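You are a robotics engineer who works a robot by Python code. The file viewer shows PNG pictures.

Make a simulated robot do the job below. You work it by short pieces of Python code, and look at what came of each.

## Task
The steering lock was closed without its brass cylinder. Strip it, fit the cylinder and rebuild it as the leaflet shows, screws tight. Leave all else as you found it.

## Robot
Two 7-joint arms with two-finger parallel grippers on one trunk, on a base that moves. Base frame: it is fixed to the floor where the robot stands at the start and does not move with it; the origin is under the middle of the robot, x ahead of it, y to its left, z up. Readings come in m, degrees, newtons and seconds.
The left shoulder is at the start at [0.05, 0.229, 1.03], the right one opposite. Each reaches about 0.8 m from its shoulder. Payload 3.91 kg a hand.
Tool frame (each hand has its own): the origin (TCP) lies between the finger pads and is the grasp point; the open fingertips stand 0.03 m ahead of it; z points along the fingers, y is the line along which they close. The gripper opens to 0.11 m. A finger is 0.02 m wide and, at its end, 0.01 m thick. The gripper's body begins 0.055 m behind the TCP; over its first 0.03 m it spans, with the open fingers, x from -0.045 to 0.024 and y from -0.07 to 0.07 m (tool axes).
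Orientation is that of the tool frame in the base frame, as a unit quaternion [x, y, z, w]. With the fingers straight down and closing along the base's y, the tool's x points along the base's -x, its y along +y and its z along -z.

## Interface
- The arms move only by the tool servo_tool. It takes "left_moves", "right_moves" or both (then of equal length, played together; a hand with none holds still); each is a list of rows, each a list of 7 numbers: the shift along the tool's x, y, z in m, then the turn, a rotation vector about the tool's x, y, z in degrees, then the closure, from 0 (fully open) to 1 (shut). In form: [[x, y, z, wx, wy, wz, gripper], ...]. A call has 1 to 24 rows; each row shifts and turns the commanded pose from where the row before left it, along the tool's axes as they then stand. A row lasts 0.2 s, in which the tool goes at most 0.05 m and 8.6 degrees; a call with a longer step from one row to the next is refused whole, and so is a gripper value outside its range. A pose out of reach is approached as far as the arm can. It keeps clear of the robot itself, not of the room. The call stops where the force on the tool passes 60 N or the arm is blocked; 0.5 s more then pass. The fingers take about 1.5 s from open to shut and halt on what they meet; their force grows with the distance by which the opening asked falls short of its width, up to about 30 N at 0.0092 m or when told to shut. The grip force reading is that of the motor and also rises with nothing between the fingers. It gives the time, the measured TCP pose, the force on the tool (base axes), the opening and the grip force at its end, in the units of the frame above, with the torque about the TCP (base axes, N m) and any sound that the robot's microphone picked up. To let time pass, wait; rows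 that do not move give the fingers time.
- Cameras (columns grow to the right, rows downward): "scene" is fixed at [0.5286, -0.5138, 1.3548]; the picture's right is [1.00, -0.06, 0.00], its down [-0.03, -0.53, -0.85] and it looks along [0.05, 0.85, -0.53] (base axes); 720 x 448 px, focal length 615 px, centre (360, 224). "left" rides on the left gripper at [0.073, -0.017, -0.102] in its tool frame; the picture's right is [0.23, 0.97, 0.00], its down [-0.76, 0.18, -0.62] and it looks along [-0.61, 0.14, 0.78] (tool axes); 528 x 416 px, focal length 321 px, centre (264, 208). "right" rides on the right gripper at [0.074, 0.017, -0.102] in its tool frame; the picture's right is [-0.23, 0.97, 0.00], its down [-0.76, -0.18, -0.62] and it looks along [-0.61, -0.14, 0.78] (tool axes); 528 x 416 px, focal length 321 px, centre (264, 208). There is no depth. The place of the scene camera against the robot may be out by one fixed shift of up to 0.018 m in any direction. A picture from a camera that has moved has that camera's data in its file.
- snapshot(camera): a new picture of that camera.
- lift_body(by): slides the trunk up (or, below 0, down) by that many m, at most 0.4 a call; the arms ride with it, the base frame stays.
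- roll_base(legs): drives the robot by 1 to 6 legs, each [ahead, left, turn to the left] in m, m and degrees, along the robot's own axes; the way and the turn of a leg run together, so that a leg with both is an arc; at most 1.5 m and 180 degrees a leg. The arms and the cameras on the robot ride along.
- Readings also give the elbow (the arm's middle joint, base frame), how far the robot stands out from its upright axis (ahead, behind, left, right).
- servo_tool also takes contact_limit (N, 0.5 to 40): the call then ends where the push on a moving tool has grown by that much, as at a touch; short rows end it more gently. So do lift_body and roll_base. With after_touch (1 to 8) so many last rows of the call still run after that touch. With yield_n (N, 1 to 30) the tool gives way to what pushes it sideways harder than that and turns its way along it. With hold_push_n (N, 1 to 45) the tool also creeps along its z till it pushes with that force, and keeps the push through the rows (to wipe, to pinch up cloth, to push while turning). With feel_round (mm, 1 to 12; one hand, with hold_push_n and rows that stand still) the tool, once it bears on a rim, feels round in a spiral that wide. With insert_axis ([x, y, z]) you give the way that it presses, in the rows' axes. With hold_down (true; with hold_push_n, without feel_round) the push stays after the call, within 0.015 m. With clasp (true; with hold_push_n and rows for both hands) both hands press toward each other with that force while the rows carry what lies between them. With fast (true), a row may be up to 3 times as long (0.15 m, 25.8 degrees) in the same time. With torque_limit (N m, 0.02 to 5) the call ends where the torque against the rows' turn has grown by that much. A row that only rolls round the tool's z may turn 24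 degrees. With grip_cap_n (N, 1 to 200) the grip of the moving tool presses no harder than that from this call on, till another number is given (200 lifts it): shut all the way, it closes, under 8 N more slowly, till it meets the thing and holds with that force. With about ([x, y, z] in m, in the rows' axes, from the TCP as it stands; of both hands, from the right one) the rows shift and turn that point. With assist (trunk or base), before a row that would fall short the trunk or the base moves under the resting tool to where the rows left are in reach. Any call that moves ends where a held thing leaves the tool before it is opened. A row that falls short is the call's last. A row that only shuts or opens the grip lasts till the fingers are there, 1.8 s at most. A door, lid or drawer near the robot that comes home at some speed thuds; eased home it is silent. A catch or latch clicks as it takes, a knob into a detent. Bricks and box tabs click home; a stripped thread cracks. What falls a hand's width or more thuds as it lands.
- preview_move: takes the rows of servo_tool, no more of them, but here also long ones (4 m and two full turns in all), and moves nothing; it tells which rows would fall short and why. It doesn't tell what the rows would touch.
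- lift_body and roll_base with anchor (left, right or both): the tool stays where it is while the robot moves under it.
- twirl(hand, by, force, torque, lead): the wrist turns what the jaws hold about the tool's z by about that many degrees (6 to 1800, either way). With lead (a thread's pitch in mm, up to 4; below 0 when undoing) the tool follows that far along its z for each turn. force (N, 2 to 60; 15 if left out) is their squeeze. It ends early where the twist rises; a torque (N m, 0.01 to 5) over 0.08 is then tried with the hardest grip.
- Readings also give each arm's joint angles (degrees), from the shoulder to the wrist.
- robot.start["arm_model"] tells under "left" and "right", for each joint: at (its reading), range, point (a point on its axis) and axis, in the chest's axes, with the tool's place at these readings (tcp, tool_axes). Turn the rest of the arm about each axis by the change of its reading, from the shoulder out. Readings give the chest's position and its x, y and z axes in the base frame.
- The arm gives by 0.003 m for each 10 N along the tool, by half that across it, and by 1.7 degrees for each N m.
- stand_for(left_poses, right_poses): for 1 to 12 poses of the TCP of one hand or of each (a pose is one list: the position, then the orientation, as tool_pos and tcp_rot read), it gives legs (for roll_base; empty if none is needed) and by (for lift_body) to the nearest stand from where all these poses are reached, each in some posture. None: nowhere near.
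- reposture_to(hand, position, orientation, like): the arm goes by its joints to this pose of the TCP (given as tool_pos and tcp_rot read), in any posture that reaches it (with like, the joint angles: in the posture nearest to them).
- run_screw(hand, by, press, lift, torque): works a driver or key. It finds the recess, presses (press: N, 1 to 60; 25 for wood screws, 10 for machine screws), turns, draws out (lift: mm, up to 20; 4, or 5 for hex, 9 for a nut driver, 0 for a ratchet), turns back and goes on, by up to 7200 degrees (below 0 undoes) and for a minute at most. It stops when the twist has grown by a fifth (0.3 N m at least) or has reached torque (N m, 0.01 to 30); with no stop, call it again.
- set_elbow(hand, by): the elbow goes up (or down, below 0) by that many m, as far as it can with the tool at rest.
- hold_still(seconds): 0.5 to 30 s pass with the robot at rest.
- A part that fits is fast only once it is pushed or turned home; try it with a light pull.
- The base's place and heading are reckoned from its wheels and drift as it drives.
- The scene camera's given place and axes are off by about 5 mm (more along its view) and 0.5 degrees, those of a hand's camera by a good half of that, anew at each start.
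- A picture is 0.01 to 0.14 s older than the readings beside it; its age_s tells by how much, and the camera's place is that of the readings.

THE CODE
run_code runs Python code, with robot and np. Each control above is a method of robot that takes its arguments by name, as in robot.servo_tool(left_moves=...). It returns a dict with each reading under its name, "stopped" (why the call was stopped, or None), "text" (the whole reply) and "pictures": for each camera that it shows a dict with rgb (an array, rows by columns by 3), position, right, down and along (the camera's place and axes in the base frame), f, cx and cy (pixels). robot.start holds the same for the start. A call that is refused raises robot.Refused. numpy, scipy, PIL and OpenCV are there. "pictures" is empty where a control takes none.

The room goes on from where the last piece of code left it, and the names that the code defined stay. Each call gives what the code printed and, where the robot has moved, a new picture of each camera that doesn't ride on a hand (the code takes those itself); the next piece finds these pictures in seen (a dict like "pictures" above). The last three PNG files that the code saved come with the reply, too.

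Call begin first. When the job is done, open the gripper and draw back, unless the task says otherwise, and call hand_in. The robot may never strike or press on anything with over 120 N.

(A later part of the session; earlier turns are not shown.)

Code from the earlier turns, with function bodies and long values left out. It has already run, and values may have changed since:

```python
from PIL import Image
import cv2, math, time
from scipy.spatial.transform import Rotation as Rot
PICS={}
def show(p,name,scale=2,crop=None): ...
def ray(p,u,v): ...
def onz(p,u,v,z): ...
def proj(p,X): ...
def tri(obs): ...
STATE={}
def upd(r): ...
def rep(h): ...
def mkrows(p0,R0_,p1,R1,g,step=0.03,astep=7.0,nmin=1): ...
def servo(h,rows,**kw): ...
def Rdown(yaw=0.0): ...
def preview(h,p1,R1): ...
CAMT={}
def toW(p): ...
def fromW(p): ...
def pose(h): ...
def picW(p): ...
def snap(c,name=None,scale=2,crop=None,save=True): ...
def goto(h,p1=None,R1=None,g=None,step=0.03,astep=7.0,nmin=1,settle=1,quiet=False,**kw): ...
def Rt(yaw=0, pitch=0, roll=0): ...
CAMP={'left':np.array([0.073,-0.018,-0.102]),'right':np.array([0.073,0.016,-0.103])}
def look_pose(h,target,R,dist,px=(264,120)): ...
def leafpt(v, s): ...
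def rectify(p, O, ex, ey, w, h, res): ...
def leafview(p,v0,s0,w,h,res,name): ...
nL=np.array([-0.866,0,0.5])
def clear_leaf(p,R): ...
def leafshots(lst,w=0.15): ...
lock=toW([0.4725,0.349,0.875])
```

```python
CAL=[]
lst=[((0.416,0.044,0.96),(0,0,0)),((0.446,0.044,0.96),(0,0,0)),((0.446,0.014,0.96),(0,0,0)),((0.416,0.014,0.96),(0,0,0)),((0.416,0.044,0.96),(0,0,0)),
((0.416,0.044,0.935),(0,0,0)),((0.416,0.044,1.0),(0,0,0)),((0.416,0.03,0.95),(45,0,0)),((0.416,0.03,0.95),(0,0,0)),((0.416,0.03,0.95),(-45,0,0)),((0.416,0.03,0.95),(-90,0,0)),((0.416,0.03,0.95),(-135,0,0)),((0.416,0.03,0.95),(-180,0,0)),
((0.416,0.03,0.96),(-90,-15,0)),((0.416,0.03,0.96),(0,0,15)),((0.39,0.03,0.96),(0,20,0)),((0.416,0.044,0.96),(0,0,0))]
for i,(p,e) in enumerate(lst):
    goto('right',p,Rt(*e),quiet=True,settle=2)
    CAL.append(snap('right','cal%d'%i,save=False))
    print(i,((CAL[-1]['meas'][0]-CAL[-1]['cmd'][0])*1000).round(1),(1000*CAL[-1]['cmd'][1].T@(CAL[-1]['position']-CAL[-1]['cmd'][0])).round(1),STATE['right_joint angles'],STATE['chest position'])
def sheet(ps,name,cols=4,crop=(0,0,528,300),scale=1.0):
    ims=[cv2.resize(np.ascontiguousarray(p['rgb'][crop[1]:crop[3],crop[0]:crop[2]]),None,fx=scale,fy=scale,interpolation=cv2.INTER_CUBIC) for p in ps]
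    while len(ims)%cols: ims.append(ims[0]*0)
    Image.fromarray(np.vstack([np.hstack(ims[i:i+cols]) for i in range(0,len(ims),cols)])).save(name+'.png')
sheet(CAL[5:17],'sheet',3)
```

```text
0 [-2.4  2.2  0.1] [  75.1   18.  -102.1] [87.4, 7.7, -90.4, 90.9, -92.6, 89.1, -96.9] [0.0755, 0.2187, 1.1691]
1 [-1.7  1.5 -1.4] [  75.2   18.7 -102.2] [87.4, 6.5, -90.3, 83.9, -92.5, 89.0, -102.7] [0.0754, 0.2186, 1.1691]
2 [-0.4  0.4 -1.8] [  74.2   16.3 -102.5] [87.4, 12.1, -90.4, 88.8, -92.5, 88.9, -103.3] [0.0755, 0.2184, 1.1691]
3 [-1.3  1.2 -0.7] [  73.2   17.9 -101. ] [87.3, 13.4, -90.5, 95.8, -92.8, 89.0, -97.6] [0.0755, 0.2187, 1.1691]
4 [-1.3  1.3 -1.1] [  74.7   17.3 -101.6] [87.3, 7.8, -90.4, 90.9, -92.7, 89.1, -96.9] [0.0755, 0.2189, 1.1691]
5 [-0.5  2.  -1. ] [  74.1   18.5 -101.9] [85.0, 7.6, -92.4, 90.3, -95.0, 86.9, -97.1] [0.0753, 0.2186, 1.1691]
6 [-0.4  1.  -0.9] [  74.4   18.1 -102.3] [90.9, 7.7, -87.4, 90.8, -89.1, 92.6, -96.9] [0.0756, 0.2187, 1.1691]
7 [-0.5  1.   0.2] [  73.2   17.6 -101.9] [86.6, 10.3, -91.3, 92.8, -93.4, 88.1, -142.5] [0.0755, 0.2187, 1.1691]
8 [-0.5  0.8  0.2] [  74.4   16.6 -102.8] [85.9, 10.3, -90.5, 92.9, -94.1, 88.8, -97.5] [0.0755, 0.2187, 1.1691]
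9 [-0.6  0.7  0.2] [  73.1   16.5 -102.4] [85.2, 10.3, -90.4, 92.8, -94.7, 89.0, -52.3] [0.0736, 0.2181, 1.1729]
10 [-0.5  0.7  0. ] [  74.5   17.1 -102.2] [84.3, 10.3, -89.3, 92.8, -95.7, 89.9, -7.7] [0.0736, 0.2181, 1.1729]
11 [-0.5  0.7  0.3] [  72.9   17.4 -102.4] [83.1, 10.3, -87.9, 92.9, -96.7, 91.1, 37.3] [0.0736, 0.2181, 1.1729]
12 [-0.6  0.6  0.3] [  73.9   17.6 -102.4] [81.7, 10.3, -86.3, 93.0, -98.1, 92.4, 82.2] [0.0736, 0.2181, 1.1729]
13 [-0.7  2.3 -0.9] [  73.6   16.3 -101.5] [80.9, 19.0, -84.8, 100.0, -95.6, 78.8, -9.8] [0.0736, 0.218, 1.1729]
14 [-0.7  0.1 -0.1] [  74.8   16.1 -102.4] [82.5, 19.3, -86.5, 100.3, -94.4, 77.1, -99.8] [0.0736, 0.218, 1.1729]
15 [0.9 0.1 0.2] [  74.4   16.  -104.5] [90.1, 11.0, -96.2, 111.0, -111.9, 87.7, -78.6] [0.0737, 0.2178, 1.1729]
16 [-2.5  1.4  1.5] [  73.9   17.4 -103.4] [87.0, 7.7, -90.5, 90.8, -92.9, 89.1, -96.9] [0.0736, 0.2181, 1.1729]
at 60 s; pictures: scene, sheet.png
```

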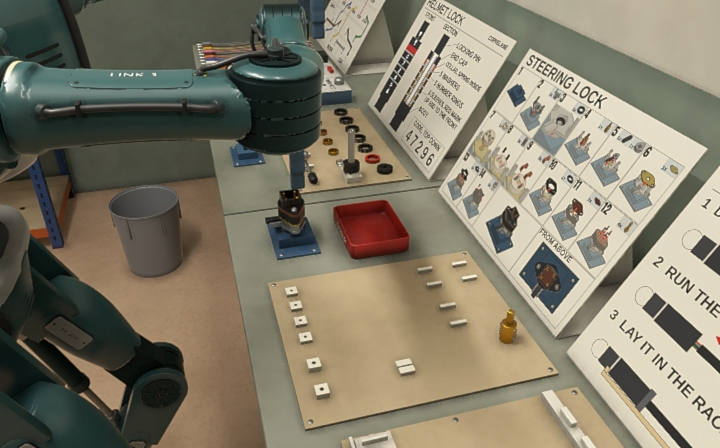

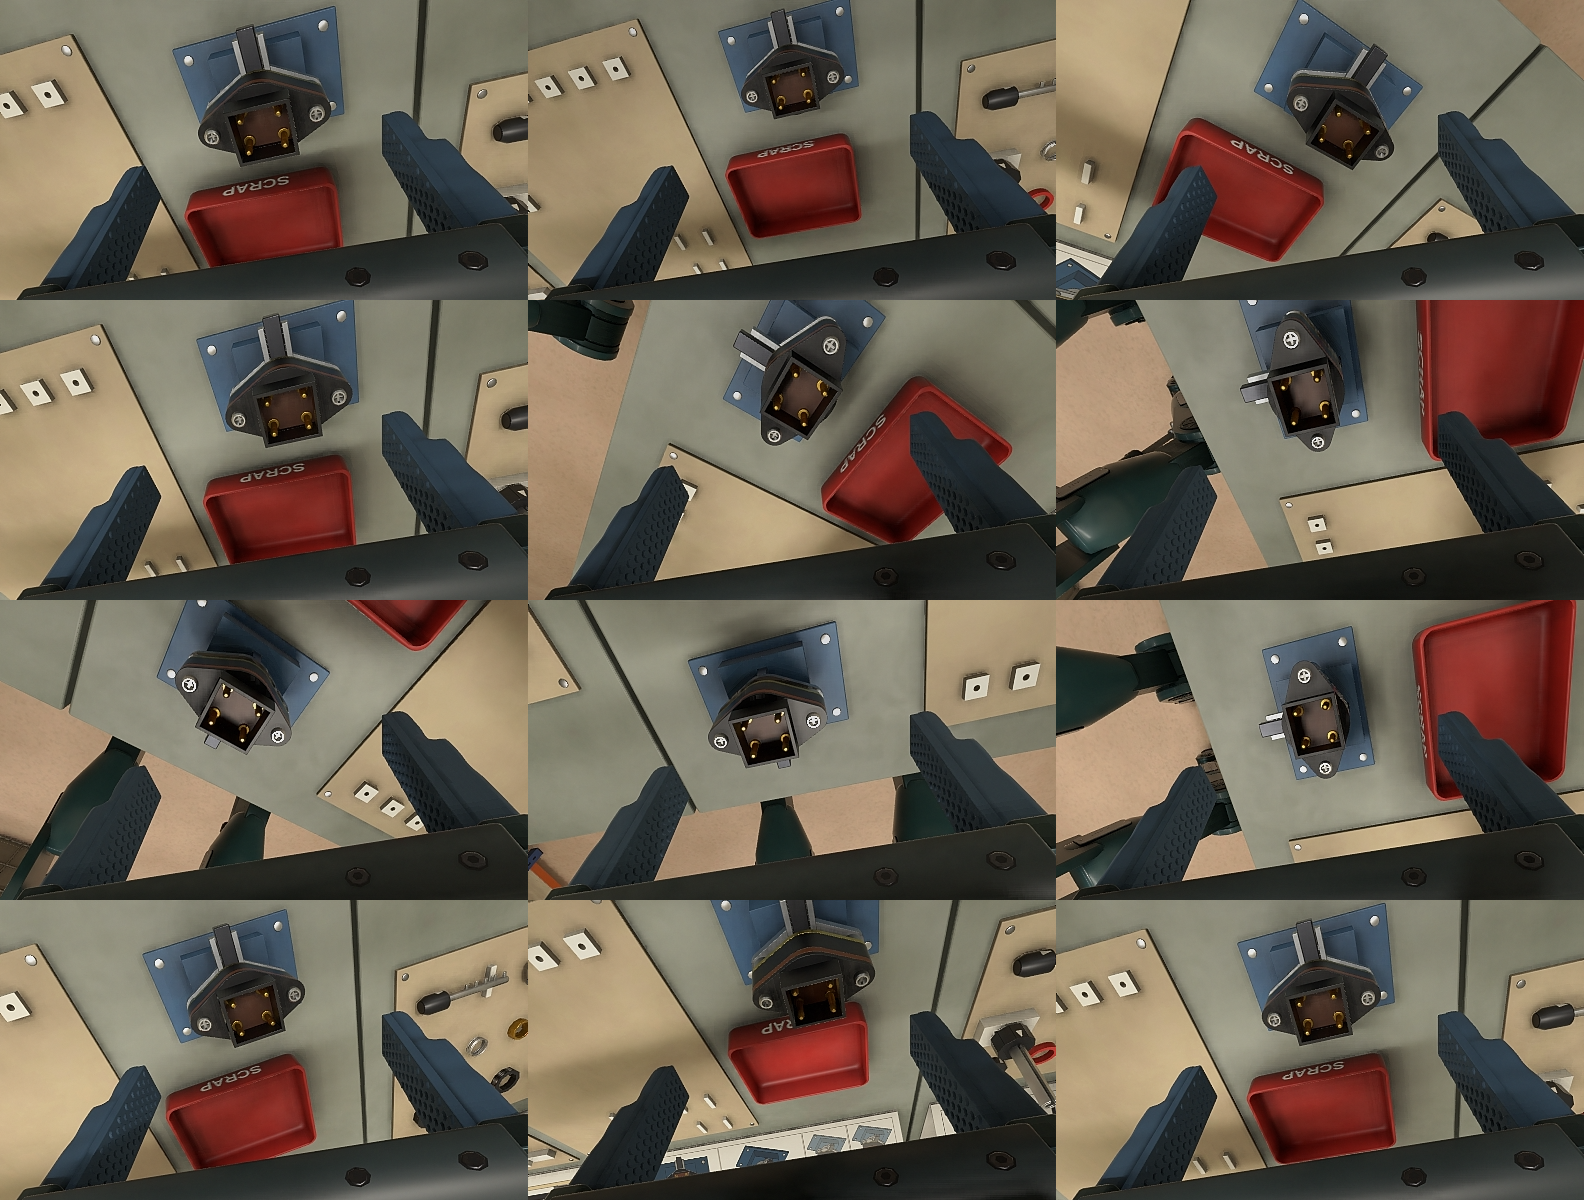

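```python
from scipy import ndimage as ndi
from scipy.optimize import least_squares
def blob(p,uv,rpx,kind='bright',search=None,chan=None):
    # returns the centroid (pixel-edge coords) of the bright/dark blob near uv
    a=p['rgb'].astype(float)
    if kind=='bolt': g=a[...,0]            # red channel against blue
    elif kind=='matbolt': g=-(a[...,0]-a[...,2])/(a.sum(2)+30)*600  # grey against tan
    elif kind=='dark': g=-a.mean(2)
    else: g=a.mean(2)
    u,v=uv; s=int(np.ceil(rpx*1.7+(search or 4)))
    x0,y0=int(round(u))-s,int(round(v))-s
    if u<rpx+1 or v<rpx+1 or u>g.shape[1]-rpx-1 or v>g.shape[0]-rpx-1: return None
    gp=np.pad(g,60,mode='edge');w=gp[y0+60:y0+60+2*s,x0+60:x0+60+2*s]
    K=4;W=cv2.resize(w,None,fx=K,fy=K,interpolation=cv2.INTER_CUBIC)
    ys,xs=np.mgrid[:W.shape[0],:W.shape[1]];xs=(xs+.5)/K+x0;ys=(ys+.5)/K+y0
    dog=ndi.gaussian_filter(W,rpx*K*0.6)-ndi.gaussian_filter(W,rpx*K*1.1)
    dog[np.hypot(xs-u,ys-v)>(search or 4)]=-1e9
    i=np.unravel_index(dog.argmax(),dog.shape);c=np.array([xs[i],ys[i]])
    for it in range(3):
        d=np.hypot(xs-c[0],ys-c[1])
        fg=np.percentile(W[d<rpx*0.8],50 if kind!='screw' else 60);bg=np.median(W[(d>rpx*1.3)&(d<rpx*1.7)])
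        if fg-bg<18: return None
        m=(W>bg+(fg-bg)*0.45)&(d<rpx*1.55)
        m=ndi.binary_fill_holes(ndi.binary_closing(m,iterations=2))
        lab,n=ndi.label(m)
        if n==0: return None
        k=np.argmax(ndi.sum(m,lab,range(1,n+1)))+1;m=lab==k
        c=np.array([xs[m].mean(),ys[m].mean()])
    area=m.sum()/K/K
    if (m&(d>rpx*1.48)).sum()>6: return None
    return c,area
K0=PICS['K0']
F0={'bFR':(onz(K0,391/2,104/2,0.801),.0032,'bolt'),'bFL':(onz(K0,636/2,39/2,0.801),.0032,'bolt'),'bBL':(onz(K0,654/2,189/2,0.801),.0032,'bolt'),
    'sR':(onz(K0,435/2,238/2,0.874),.0044,'screw'),'sL':(onz(K0,622/2,194/2,0.874),.0044,'screw'),
    'mat':(onz(K0,168/2,86/2,0.799),.0035,'matbolt'),'mat2':(onz(K0,929/2,166/2,0.799),.0035,'matbolt'),
    'h1':(onz(K0,132/2,168/2,0.805),.0022,'dark'),'h2':(onz(K0,56/2,188/2,0.805),.0022,'dark')}
F0['bBR']=(F0['bFR'][0]+F0['bBL'][0]-F0['bFL'][0],.0032,'bolt')
for k,v in F0.items(): print(k,v[0])
def detect(p,F,search=5,P=None):
    out={};P=P or p
    for k,(X,r,kind) in F.items():
        w=(X-P['position'])@P['along']
        if w<0.03: continue
        uv=proj(P,X);rp=r*P['f']/w
        if not(0<uv[0]<528 and 0<uv[1]<290): continue
        b=blob(p,uv,rp,kind,search)
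        if b is None: continue
        d=(X-P['position']);d/=np.linalg.norm(d)
        ex=np.pi*rp*rp*abs(d[2])/(d@P['along'])
        out[k]=(b[0],b[1]/ex)
    return out
for i,p in enumerate(CAL):
    d=detect(p,F0);p['det']=d
    print(i,{k:(v[0].round(2).tolist(),round(v[1],2)) for k,v in d.items()})
```

```text
bFR [ 0.3862 -0.0013  0.801 ]
bFL [0.3861 0.0908 0.801 ]
bBL [0.4407 0.0911 0.801 ]
sR [0.4124 0.0159 0.874 ]
sL [0.4121 0.0737 0.874 ]
mat [ 0.3618 -0.0803  0.799 ]
mat2 [0.4575 0.1995 0.799 ]
h1 [ 0.3841 -0.1074  0.805 ]
h2 [ 0.384  -0.1416  0.805 ]
bBR [ 0.4408 -0.001   0.801 ]
0 {'bFR': ([194.97, 52.44], np.float64(0.87)), 'bFL': ([317.69, 19.92], np.float64(0.87)), 'bBL': ([326.85, 94.7], np.float64(0.88)), 'sR': ([217.19, 119.31], np.float64(0.86)), 'sL': ([311.31, 97.71], np.float64(0.88)), 'mat': ([83.78, 42.94], np.float64(0.68)), 'mat2': ([464.2, 83.09], np.float64(0.6)), 'h1': ([65.82, 84.08], np.float64(1.09)), 'h2': ([27.65, 94.23], np.float64(1.1))}
1 {'bFR': ([180.56, 6.93], np.float64(0.85)), 'bBL': ([323.21, 56.49], np.float64(1.02)), 'sR': ([201.65, 70.82], np.float64(0.82)), 'sL': ([305.03, 44.63], np.float64(0.79)), 'mat2': ([472.04, 43.23], np.float64(0.65)), 'h1': ([41.28, 42.91], np.float64(1.1)), 'bBR': ([206.63, 86.71], np.float64(0.56))}
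2 {'bBL': ([366.27, 46.21], np.float64(0.67)), 'sR': ([255.19, 55.75], np.float64(0.81)), 'sL': ([364.33, 27.84], np.float64(0.87)), 'mat2': ([518.64, 30.8], np.float64(0.65)), 'h1': ([79.34, 30.84], np.float64(1.12)), 'h2': ([36.95, 43.22], np.float64(1.09)), 'bBR': ([244.73, 74.87], np.float64(0.89))}
3 {'bFR': ([234.75, 41.38], np.float64(0.84)), 'sR': ([265.93, 108.14], np.float64(0.87)), 'sL': ([365.05, 85.18], np.float64(0.88)), 'mat': ([121.74, 31.55], np.float64(0.69)), 'mat2': ([507.79, 73.31], np.float64(0.59)), 'h1': ([101.24, 74.18], np.float64(1.09)), 'h2': ([61.73, 84.9], np.float64(1.08)), 'bBR': ([252.29, 111.81], np.float64(0.62))}
4 {'bFR': ([195.28, 52.35], np.float64(0.87)), 'bFL': ([318.3, 19.68], np.float64(0.86)), 'bBL': ([327.64, 94.81], np.float64(0.89)), 'sR': ([217.55, 119.56], np.float64(0.89)), 'sL': ([312.05, 97.74], np.float64(0.87)), 'mat': ([83.8, 42.74], np.float64(0.68)), 'mat2': ([465.36, 83.05], np.float64(0.63)), 'h1': ([65.72, 84.11], np.float64(1.09)), 'h2': ([27.53, 94.3], np.float64(1.06))}
5 {'bFR': ([188.5, 60.77], np.float64(0.89)), 'bFL': ([323.08, 25.61], np.float64(0.89)), 'bBL': ([333.05, 105.77], np.float64(0.71)), 'sR': ([211.48, 137.39], np.float64(0.91)), 'sL': ([317.13, 113.83], np.float64(0.9)), 'mat': ([66.47, 50.58], np.float64(0.69)), 'mat2': ([482.15, 93.82], np.float64(0.64)), 'h1': ([47.77, 95.04], np.float64(1.08)), 'h2': ([6.64, 105.94], np.float64(1.09))}
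6 {'bFR': ([203.11, 40.63], np.float64(0.83)), 'bFL': ([311.55, 11.22], np.float64(0.82)), 'bBL': ([320.1, 79.34], np.float64(1.04)), 'sR': ([223.89, 96.88], np.float64(0.81)), 'sL': ([305.14, 77.3], np.float64(0.85)), 'mat': ([104.62, 31.99], np.float64(0.67)), 'mat2': ([443.09, 68.29], np.float64(0.57)), 'h1': ([87.71, 69.34], np.float64(1.09)), 'h2': ([53.31, 78.56], np.float64(1.06))}
7 {'bFR': ([247.77, 18.33], np.float64(0.73)), 'bFL': ([351.19, 91.0], np.float64(0.89)), 'sR': ([244.64, 103.37], np.float64(0.91)), 'sL': ([326.37, 151.83], np.float64(0.9)), 'mat2': ([386.08, 208.38], np.float64(0.59)), 'bBR': ([212.52, 87.96], np.float64(0.96))}
8 {'bFR': ([211.63, 50.16], np.float64(0.87)), 'bFL': ([341.42, 16.2], np.float64(0.92)), 'sR': ([238.41, 120.2], np.float64(0.9)), 'sL': ([339.35, 97.38], np.float64(0.9)), 'mat': ([95.43, 39.78], np.float64(0.72)), 'mat2': ([491.71, 82.72], np.float64(0.62)), 'h1': ([75.88, 83.01], np.float64(1.11)), 'h2': ([35.8, 93.55], np.float64(1.06))}
9 {'bFR': ([209.1, 95.8], np.float64(0.85)), 'bBL': ([339.85, 22.13], np.float64(0.98)), 'sR': ([246.19, 136.29], np.float64(0.78)), 'sL': ([302.8, 46.05], np.float64(0.75)), 'mat': ([145.48, 155.82], np.float64(0.67))}
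10 {'bFR': ([238.62, 120.15], np.float64(1.5)), 'sR': ([261.96, 142.72], np.float64(0.76)), 'sL': ([235.05, 40.1], np.float64(0.74)), 'mat': ([232.93, 205.21], np.float64(0.67)), 'h1': ([261.1, 225.43], np.float64(0.97)), 'h2': ([268.54, 248.54], np.float64(1.06)), 'bBR': ([299.69, 113.84], np.float64(0.87))}
11 {'bFL': ([171.4, 74.16], np.float64(0.82)), 'sR': ([278.06, 136.94], np.float64(0.74)), 'sL': ([189.07, 85.24], np.float64(0.73)), 'mat': ([327.9, 194.37], np.float64(0.7)), 'h1': ([366.69, 193.97], np.float64(1.04)), 'h2': ([392.95, 208.95], np.float64(1.04)), 'bBR': ([313.82, 77.56], np.float64(0.85))}
12 {'bFR': ([308.77, 112.08], np.float64(0.89)), 'bBL': ([175.97, 71.29], np.float64(0.66)), 'sR': ([285.72, 121.91], np.float64(0.74)), 'sL': ([192.5, 142.39], np.float64(0.75)), 'mat2': ([36.02, 83.72], np.float64(0.59)), 'h1': ([448.89, 88.13], np.float64(1.07)), 'h2': ([498.26, 77.3], np.float64(1.07)), 'bBR': ([297.64, 39.49], np.float64(0.85))}
13 {'bFR': ([247.32, 169.44], np.float64(0.87)), 'bFL': ([218.83, 59.49], np.float64(0.85)), 'bBL': ([286.28, 41.93], np.float64(0.82)), 'sR': ([269.38, 168.55], np.float64(0.77)), 'sL': ([248.03, 75.97], np.float64(0.75)), 'mat': ([241.81, 247.43], np.float64(0.72)), 'bBR': ([307.06, 157.32], np.float64(0.84))}
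14 {'bFR': ([159.0, 63.59], np.float64(0.85)), 'bFL': ([278.07, 26.14], np.float64(0.91)), 'sR': ([204.4, 124.79], np.float64(0.87)), 'sL': ([294.68, 94.64], np.float64(0.89)), 'mat': ([30.59, 60.11], np.float64(0.72)), 'mat2': ([405.02, 76.84], np.float64(0.57)), 'h1': ([10.67, 107.65], np.float64(1.16)), 'bBR': ([186.98, 131.41], np.float64(1.0))}
15 {'sR': ([237.72, 102.76], np.float64(0.98)), 'sL': ([334.75, 79.81], np.float64(0.96)), 'mat2': ([482.06, 29.75], np.float64(0.61)), 'h1': ([53.88, 46.72], np.float64(1.14)), 'h2': ([11.41, 58.93], np.float64(1.1)), 'bBR': ([222.43, 74.77], np.float64(0.56))}
16 {'bFR': ([195.99, 53.14], np.float64(0.86)), 'bFL': ([318.47, 20.71], np.float64(0.87)), 'bBL': ([327.73, 95.31], np.float64(0.88)), 'sR': ([218.18, 119.96], np.float64(0.85)), 'sL': ([312.18, 98.27], np.float64(0.87)), 'mat': ([84.99, 43.47], np.float64(0.67)), 'mat2': ([465.04, 83.76], np.float64(0.63)), 'h1': ([66.97, 84.59], np.float64(1.05)), 'h2': ([28.93, 94.69], np.float64(1.05))}
at 60 s; pictures: none, as the robot has not moved
```

```python
AREA={'bolt':(0.78,0.93),'screw':(0.68,1.0),'matbolt':(0.52,0.78),'dark':(0.92,1.2)}
def good(det,F): return {k:v[0] for k,v in det.items() if AREA[F[k][2]][0]<=v[1]<=AREA[F[k][2]][1]}
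def camfrom(pos,Rc,f=320.8,base=None):
    q=dict(base) if base else {}
    q.update(position=pos,right=Rc[:,0],down=Rc[:,1],along=Rc[:,2],f=f,cx=264.,cy=208.);return q
def rv(v): return Rot.from_rotvec(v).as_matrix()
keys=list(F0)
def BA(pics,h,F,sig_p=0.0006,sig_r=np.radians(0.12),sig_px=0.2,fitf=False,fixF=False):
    keys=list(F)
    obs=[good(p['det'],F) for p in pics];n=len(pics)
    def unpack(x):
        cp=CAMP[h]+x[:3];cr=CAMT[h][1]@rv(x[3:6]);f=320.8+(x[6] if fitf else 0);off=x[7:10]
        X={k:F[k][0]+(0 if fixF else x[10+3*j:13+3*j]) for j,k in enumerate(keys)}
        d=x[10+3*len(keys):].reshape(n,6)
        return cp,cr,f,off,X,d
    def res(x):
        cp,cr,f,off,X,d=unpack(x);r=[]
        for p,o,di in zip(pics,obs,d):
            t=p['cmd'][0]+di[:3]+(off if fixF else 0);R=rv(di[3:])@p['cmd'][1]
            c=camfrom(t+R@cp,R@cr,f)
            for k,uv in o.items(): r+=list((proj(c,X[k])-uv)/sig_px)
            r+=list(di[:3]/sig_p)+list(di[3:]/sig_r)
        r+=list(x[:3]/0.003)+list(x[3:6]/0.006)+[x[6]/3]+list(off/0.01)+list(x[10:10+3*len(keys)]/0.05)
        return np.array(r)
    s=least_squares(res,np.zeros(10+3*len(keys)+6*n),x_scale=1e-3,loss='soft_l1',f_scale=2)
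    cp,cr,f,off,X,d=unpack(s.x)
    cov=np.linalg.pinv(s.jac.T@s.jac)
    print('cp',cp,'sd',np.sqrt(np.diag(cov))[:3],'rot',np.degrees(s.x[3:6]),'f',f,'off',off,'cost',s.cost,len(s.fun))
    for p,o,di in zip(pics,obs,d):
        t=p['cmd'][0]+di[:3]+(off if fixF else 0);R=rv(di[3:])@p['cmd'][1];c=camfrom(t+R@cp,R@cr,f)
        e=np.array([proj(c,X[k])-uv for k,uv in o.items()])
        print(len(o),'rms',np.sqrt((e**2).mean()).round(2) if len(o) else '-','true-cmd',(di[:3]*1e3).round(2),np.degrees(di[3:]).round(2),'meas-cmd',((p['meas'][0]-p['cmd'][0])*1e3).round(1),np.degrees(Rot.from_matrix(p['meas'][1]@p['cmd'][1].T).as_rotvec()).round(2))
    return cp,cr,f,off,X
cp,cr,f,off,X=BA(CAL,'right',F0,fitf=True)
for k in X: print(k,X[k])
```

```text
cp [ 0.075   0.0189 -0.1024] sd [0.0007 0.0004 0.0017] rot [ 0.0433  0.0089 -0.0193] f 322.017914780619 off [ 0. -0.  0.] cost 38.30814118367781 374
9 rms 0.04 true-cmd [-0.26  0.56  0.37] [-0.01  0.02 -0.04] meas-cmd [-2.4  2.2  0.1] [ 0.13  0.1  -0.03]
5 rms 0.07 true-cmd [-0.96  0.01 -0.56] [-0.09 -0.    0.03] meas-cmd [-1.7  1.5 -1.4] [ 0.13  0.1  -0.03]
6 rms 0.06 true-cmd [-0.12 -1.1  -0.64] [-0.02  0.03 -0.03] meas-cmd [-0.4  0.4 -1.8] [ 0.13  0.1  -0.03]
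7 rms 0.05 true-cmd [ 0.08 -0.28 -0.42] [-0.05 -0.03 -0.05] meas-cmd [-1.3  1.2 -0.7] [ 0.11 -0.01 -0.03]
9 rms 0.05 true-cmd [-0.14  0.23 -0.39] [-0.05  0.01 -0.05] meas-cmd [-1.3  1.3 -1.1] [ 0.13  0.1  -0.03]
8 rms 0.08 true-cmd [ 0.41  0.41 -0.56] [-0.03  0.07 -0.04] meas-cmd [-0.5  2.  -1. ] [ 0.11 -0.01 -0.03]
8 rms 0.08 true-cmd [-0.39  0.33 -0.64] [-0.02 -0.11 -0.07] meas-cmd [-0.4  1.  -0.9] [ 0.13  0.1  -0.03]
4 rms 0.11 true-cmd [0.34 0.5  0.08] [0.06 0.05 0.03] meas-cmd [-0.5  1.   0.2] [0.22 0.06 0.03]
8 rms 0.07 true-cmd [ 0.46  0.07 -0.15] [-0.04  0.09  0.05] meas-cmd [-0.5  0.8  0.2] [ 0.11 -0.01  0.09]
4 rms 0.08 true-cmd [-0.1   0.06  0.17] [-0.04 -0.   -0.1 ] meas-cmd [-0.6  0.7  0.2] [ 0.05  0.1  -0.19]
6 rms 0.07 true-cmd [-0.04  0.19  0.2 ] [-0.   -0.08  0.15] meas-cmd [-0.5  0.7  0. ] [ 0.09  0.07 -0.02]
7 rms 0.11 true-cmd [0.16 0.06 0.12] [0.02 0.04 0.06] meas-cmd [-0.5  0.7  0.3] [0.22 0.06 0.03]
7 rms 0.11 true-cmd [ 0.13 -0.12  0.04] [ 0.11  0.01 -0.02] meas-cmd [-0.6  0.6  0.3] [ 0.22 -0.14 -0.03]
7 rms 0.1 true-cmd [ 0.05 -0.35  0.43] [-0.04 -0.11 -0.02] meas-cmd [-0.7  2.3 -0.9] [ 0.1  -0.21 -0.11]
7 rms 0.08 true-cmd [ 0.3  -0.61  0.62] [ 0.17 -0.14  0.13] meas-cmd [-0.7  0.1 -0.1] [ 0.36 -0.16  0.18]
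5 rms 0.1 true-cmd [ 0.52 -0.45  1.17] [0.17 0.02 0.04] meas-cmd [0.9 0.1 0.2] [0.29 0.04 0.09]
9 rms 0.05 true-cmd [-0.63  0.2   0.32] [-0.08  0.1  -0.04] meas-cmd [-2.5  1.4  1.5] [ 0.    0.   -0.03]
bFR [ 0.3857 -0.0003  0.8039]
bFL [0.3855 0.0911 0.804 ]
bBL [0.439  0.0915 0.805 ]
sR [0.4126 0.0166 0.8738]
sL [0.4124 0.0749 0.8738]
mat [ 0.3611 -0.0768  0.8045]
mat2 [0.4546 0.1972 0.8042]
h1 [ 0.3832 -0.1035  0.8103]
h2 [ 0.3833 -0.1373  0.8103]
bBR [ 0.4394 -0.0001  0.8037]
at 60 s; pictures: none, as the robot has not moved
```

```python
import io,contextlib
with contextlib.redirect_stdout(io.StringIO()) as buf:
    cp,cr,f,off,X=BA(CAL,'right',F0,fitf=False)
print(buf.getvalue().split('\n')[0])
for k in X: print(k,X[k])
HE={'right':(cp,cr),'left':(CAMP['left'],CAMT['left'][1])}
F1={k:(X[k],F0[k][1],F0[k][2]) for k in F0}
def camof(h,t,R,base=None): return camfrom(t+R@HE[h][0],R@HE[h][1],base=base)
def cmdcam(p): return camof(p['cam'],*p['cmd'],base=p)
goto('right',[0.40,-0.30,0.98],Rt(-45))
goto('right',[0.36,-0.56,0.95],Rt(-90))
snap('right','D0')
goto('right',[0.36,-0.64,0.93],Rt(-90))
snap('right','D1')
goto('right',[0.385,-0.60,0.93],Rt(-45))
snap('right','D2')
```

```text
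cp [ 0.0747  0.0188 -0.1022] sd [0.0007 0.0004 0.0016] rot [ 0.0254  0.0087 -0.022 ] f 320.8 off [-0.  0.  0.] cost 38.88423525808664 374
bFR [ 0.3857 -0.0004  0.8036]
bFL [0.3854 0.0912 0.8038]
bBL [0.439  0.0916 0.8048]
sR [0.4126 0.0166 0.8738]
sL [0.4124 0.0749 0.8738]
mat [ 0.361  -0.0771  0.8044]
mat2 [0.4547 0.1977 0.8041]
h1 [ 0.3831 -0.1039  0.8101]
h2 [ 0.3832 -0.1379  0.8101]
bBR [ 0.4395 -0.0002  0.8034]
right at [ 0.3988 -0.2993  0.9798] err mm [-1.2  0.7 -0.2] deg [0.11 0.2  0.03] F [ 0.2 -0.1 -0.1] open 0.1097 gf 0.1 J [89.5, 68.2, -89.3, 115.9, -89.9, 90.2, -87.4] []
right at [ 0.3563 -0.5583  0.9493] err mm [-3.7  1.7 -0.7] deg [ 0.18  0.14 -0.02] F [-0.5 -0.2  0.9] open 0.1097 gf 0.0 J [81.6, 91.9, -87.1, 91.9, -89.8, 84.5, -90.0] []
right at [ 0.3584 -0.6389  0.9282] err mm [-1.6  1.1 -1.8] deg [0.11 0.23 0.14] F [ 0.1  0.4 -0.1] open 0.1097 gf 0.0 J [78.2, 88.0, -87.4, 72.0, -87.4, 81.3, -106.3] []
right at [ 0.3836 -0.5981  0.9282] err mm [-1.4  1.9 -1.8] deg [-0.16 -0.05  0.06] F [ 0.5  0.6 -0.3] open 0.1097 gf 0.1 J [76.8, 85.5, -84.8, 77.3, -89.4, 82.1, -143.4] []
at 68 s; pictures: scene, D0.png, D1.png, D2.png
```

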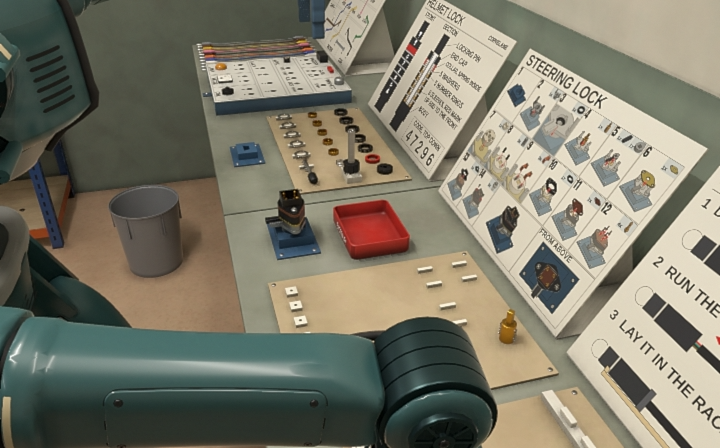

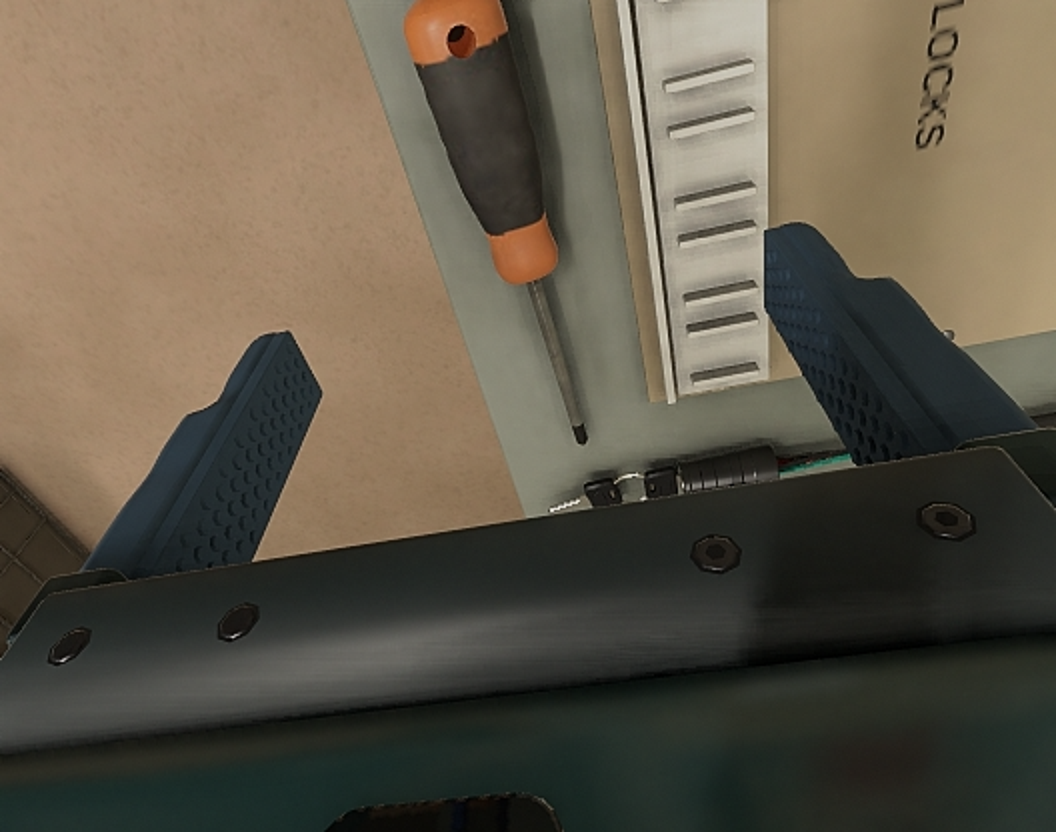

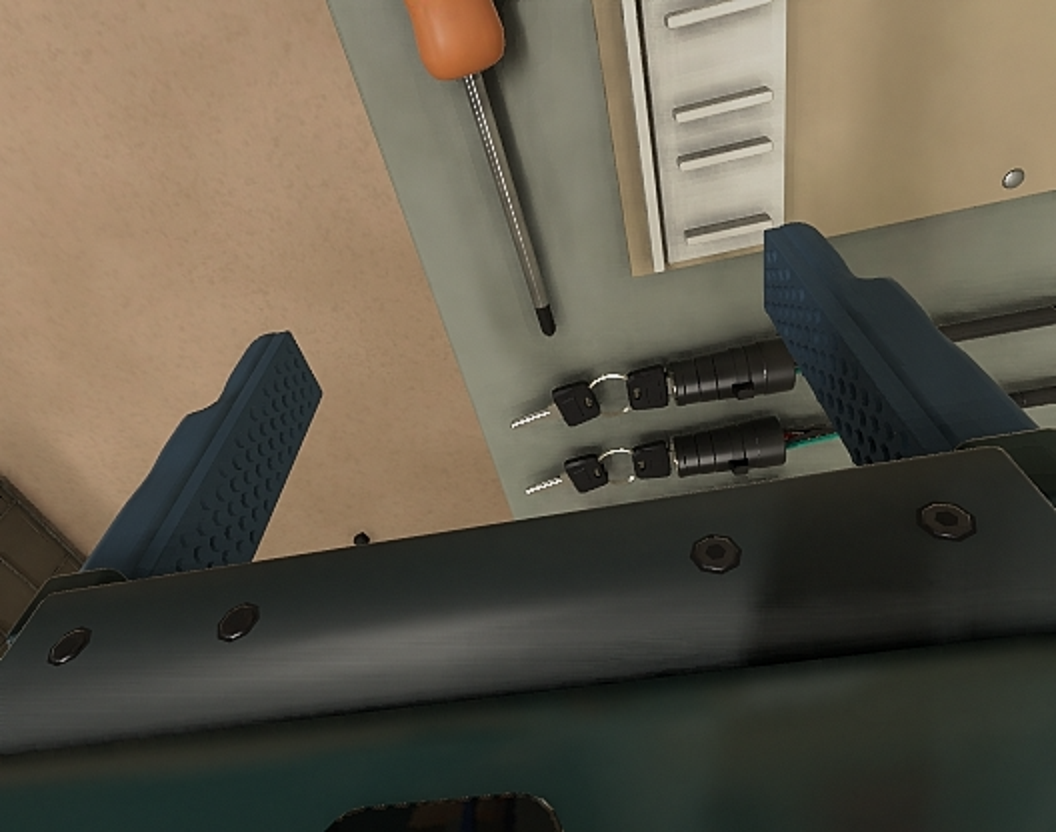

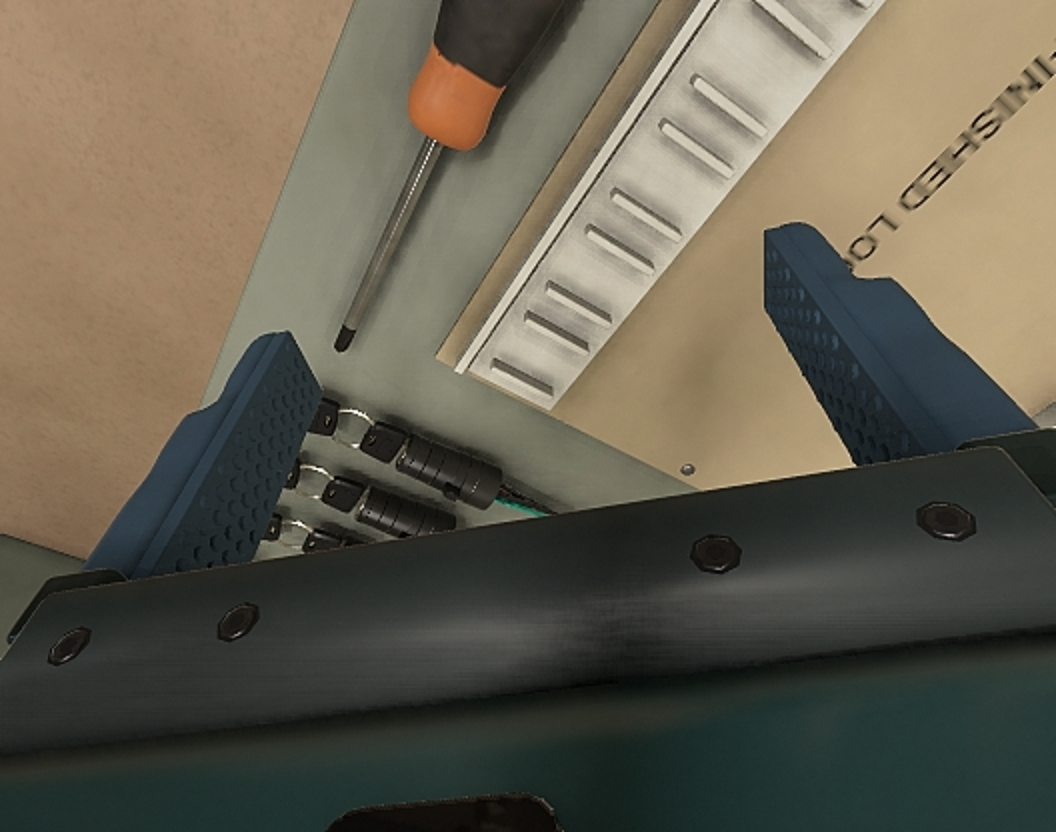

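```python
D0,D1,D2=[cmdcam(PICS[k]) for k in('D0','D1','D2')]
print('tip',tri([(D0,583/2,444/2),(D1,549/2,335/2),(D2,339/2,351/2)]))
print('neck',tri([(D0,533/2,281/2),(D1,469/2,75/2),(D2,434/2,141/2)]))
goto('right',[0.36,-0.51,0.95],Rt(-90))
D3=cmdcam(snap('right','D3',save=False))
def topview(p,c,z,w,h,res,name=None,grid=0.01):
    # picture: up=+x, left=+y
    O=np.array([c[0]+h/2,c[1]+w/2,z])
    a=rectify(p,O,np.array([0,-1.,0]),np.array([-1.,0,0]),w,h,res).copy()
    if grid:
        for x in np.arange(np.ceil((c[0]-h/2)/grid),np.floor((c[0]+h/2)/grid)+1)*grid:
            r=int(round((O[0]-x)/res));cv2.line(a,(0,r),(8,r),(0,255,255),1);cv2.putText(a,'%.0f'%(x*1e3),(10,r+4),0,0.4,(0,255,255),1)
            for y in np.arange(np.ceil((c[1]-w/2)/grid),np.floor((c[1]+w/2)/grid)+1)*grid:
                cv2.circle(a,(int(round((O[1]-y)/res)),r),1,(0,255,255),-1)
        for y in np.arange(np.ceil((c[1]-w/2)/grid),np.floor((c[1]+w/2)/grid)+1)*grid:
            q=int(round((O[1]-y)/res));cv2.putText(a,'%.0f'%(y*1e3),(q-14,12),0,0.4,(0,255,255),1)
    if name: Image.fromarray(a).save(name+'.png')
    return a
a=topview(D3,(0.355,-0.58),0.816,0.26,0.09,0.0002);b=topview(D0,(0.355,-0.58),0.816,0.26,0.09,0.0002)
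Image.fromarray(np.vstack([a,b])).save('t.png')
```

```text
tip (array([ 0.3554, -0.7043,  0.8002]), [[-1.0, -0.3], [0.6, -0.4], [0.0, 0.9]])
neck (array([ 0.3519, -0.6008,  0.8151]), [[-1.8, -0.3], [0.4, 0.7], [1.6, 1.3]])
right at [ 0.3593 -0.5082  0.9509] err mm [-0.7  1.8  0.9] deg [-0.02 -0.16 -0.18] F [ 0.4  0.  -0.2] open 0.1097 gf 0.1 J [76.0, 91.5, -81.6, 101.0, -90.7, 84.4, -80.3] []
at 70 s; pictures: scene, t.png
```

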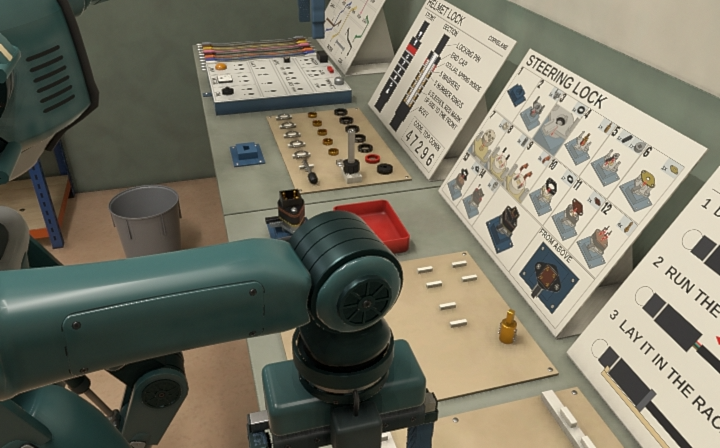

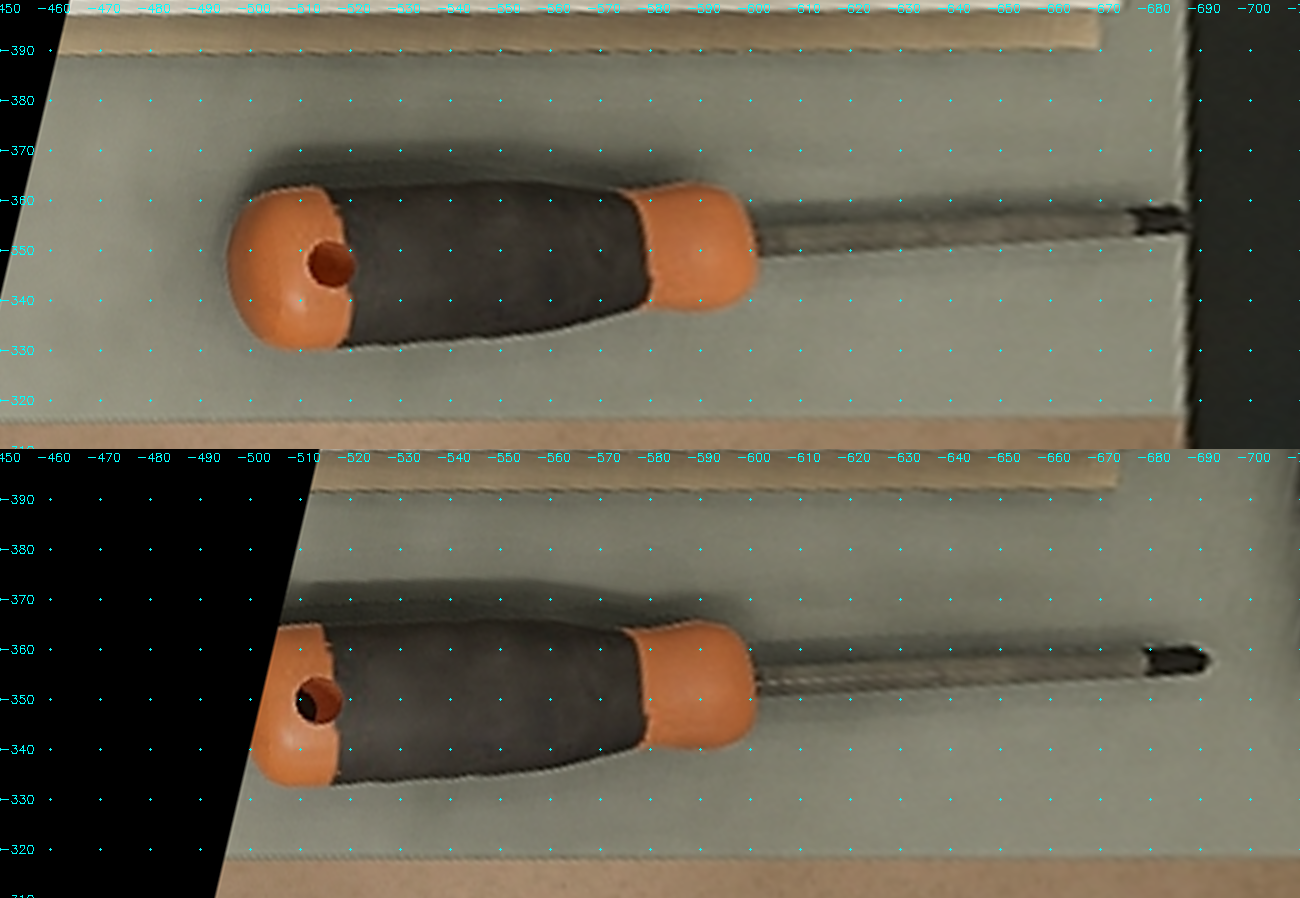

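```python
CALL=[]
goto('left',[0.45,0.15,1.02],Rt(0))
lst=[((0.416,0.05,0.96),(0,0,0)),((0.43,0.02,0.96),(0,0,0)),((0.416,0.05,0.935),(0,0,0)),((0.416,0.05,1.0),(0,0,0)),((0.416,0.06,0.95),(-45,0,0)),((0.416,0.06,0.95),(45,0,0)),((0.416,0.06,0.95),(90,0,0)),((0.416,0.06,0.95),(135,0,0)),((0.416,0.06,0.95),(180,0,0)),
((0.416,0.06,0.96),(90,-15,0)),((0.416,0.07,0.96),(0,0,-20)),((0.39,0.05,0.96),(0,20,0)),((0.416,0.05,0.96),(0,0,0))]
for i,(p,e) in enumerate(lst):
    goto('left',p,Rt(*e),quiet=True,settle=3)
    q=snap('left','call%d'%i,save=False);CALL.append(q)
    q['det']=detect(q,F1,search=7)
    print(i,{k:round(v[1],2) for k,v in q['det'].items()})
sheet(CALL[1:13],'sheet',3)
```

```text
left at [0.4493 0.1495 1.022 ] err mm [-0.7 -0.5  2. ] deg [-0.01 -0.11 -0.03] F [-1.4 -0.4 -0.5] open 0.11 gf 0.0 J [87.7, 38.6, -79.5, 103.2, 90.3, -99.3, 64.5] []
0 {'bFR': np.float64(0.86), 'bFL': np.float64(0.83), 'sR': np.float64(0.9), 'sL': np.float64(0.93), 'mat2': np.float64(0.66), 'bBR': np.float64(0.72)}
1 {'bFL': np.float64(0.77), 'sR': np.float64(0.88), 'sL': np.float64(0.91), 'mat2': np.float64(0.64), 'bBR': np.float64(0.93)}
2 {'bFR': np.float64(0.85), 'bFL': np.float64(0.85), 'sR': np.float64(0.91), 'sL': np.float64(0.94), 'mat2': np.float64(0.63), 'bBR': np.float64(0.6)}
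3 {'bFR': np.float64(0.84), 'bFL': np.float64(0.78), 'sR': np.float64(0.89), 'sL': np.float64(0.91), 'mat2': np.float64(0.61), 'bBR': np.float64(0.94)}
4 {'bFR': np.float64(0.93), 'bFL': np.float64(0.74), 'bBL': np.float64(1.03), 'sR': np.float64(0.9), 'sL': np.float64(0.88), 'mat': np.float64(0.72), 'mat2': np.float64(0.66)}
5 {'bFL': np.float64(0.76), 'sR': np.float64(0.82), 'sL': np.float64(0.91), 'mat2': np.float64(0.74), 'bBR': np.float64(0.88)}
6 {'bFL': np.float64(0.61), 'bBL': np.float64(0.86), 'sR': np.float64(0.76), 'sL': np.float64(0.88), 'mat2': np.float64(0.7)}
left at [0.417  0.0599 0.952 ] err mm [ 1.  -0.1  2. ] deg [  0.02   0.51 -18.38] F [ 0.2 -0.   0. ] open 0.11 gf 0.1 J [131.2, 1.3, -146.1, 104.0, 139.2, -41.1, 173.0] ['left hand out of reach, approached as far as the arm can: row 5 (row 5: joint 3, 7 at its end (1 is at the shoulder); short by 0.001 m and 5.0 degrees)']
7 {'bFR': np.float64(0.82), 'bBL': np.float64(0.78), 'sR': np.float64(0.74), 'sL': np.float64(0.81)}
left at [0.417  0.0589 0.9539] err mm [ 1.  -1.1  3.9] deg [ -0.56   0.42 -62.41] F [0.  0.  0.9] open 0.11 gf 0.2 J [131.5, 1.0, -146.7, 103.8, 140.9, -40.6, 172.4] ['left hand out of reach, approached as far as the arm can: row 1 (row 1: joint 3, 7 at its end (1 is at the shoulder); short by 0.001 m and 5.0 degrees)']
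8 {'bFR': np.float64(0.84), 'bBL': np.float64(0.76), 'sR': np.float64(0.75), 'sL': np.float64(0.83)}
left at [0.4184 0.0593 0.9634] err mm [ 2.4 -0.7  3.4] deg [ -0.55   0.37 -62.44] F [ 0.1  0.3 -0.1] open 0.11 gf 0.0 J [109.1, 22.1, -118.9, 95.6, 123.8, -67.9, 86.8] []
9 {'bFR': np.float64(0.84), 'bFL': np.float64(0.76), 'bBL': np.float64(1.1), 'sR': np.float64(0.83), 'sL': np.float64(0.9), 'mat2': np.float64(0.67), 'bBR': np.float64(0.88)}
left at [0.4266 0.0635 0.9642] err mm [10.6 -6.5  4.2] deg [ -0.65   0.48 -62.37] F [-0.4 -0.   0.1] open 0.11 gf 0.2 J [96.8, 26.1, -104.2, 90.5, 117.3, -79.2, -3.3] []
10 {'bFR': np.float64(0.78), 'bFL': np.float64(0.84), 'bBL': np.float64(0.86), 'sR': np.float64(0.88), 'sL': np.float64(0.81), 'mat': np.float64(0.88), 'h1': np.float64(1.09), 'h2': np.float64(1.15), 'bBR': np.float64(0.7)}
left at [0.3975 0.0785 0.9644] err mm [ 7.5 28.5  4.4] deg [ -0.58   0.45 -62.54] F [-0.  -0.1 -0. ] open 0.11 gf 0.1 J [103.2, 40.4, -109.9, 121.3, 87.0, -56.1, 18.8] []
11 {'bFR': np.float64(0.88), 'bBL': np.float64(1.01), 'sL': np.float64(0.93), 'mat': np.float64(0.8), 'h1': np.float64(1.02), 'bBR': np.float64(0.58)}
left at [0.4097 0.0532 0.9636] err mm [-6.3  3.2  3.6] deg [ -0.43   0.53 -62.61] F [ 0.2 -0.3 -0.4] open 0.11 gf 0.0 J [104.6, 23.0, -109.4, 105.3, 100.5, -73.6, 15.8] []
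12 {'bFR': np.float64(0.89), 'bFL': np.float64(0.79), 'bBL': np.float64(0.99), 'sR': np.float64(0.88), 'sL': np.float64(0.89), 'h1': np.float64(0.97), 'h2': np.float64(0.99)}
at 97 s; pictures: scene, sheet.png
```

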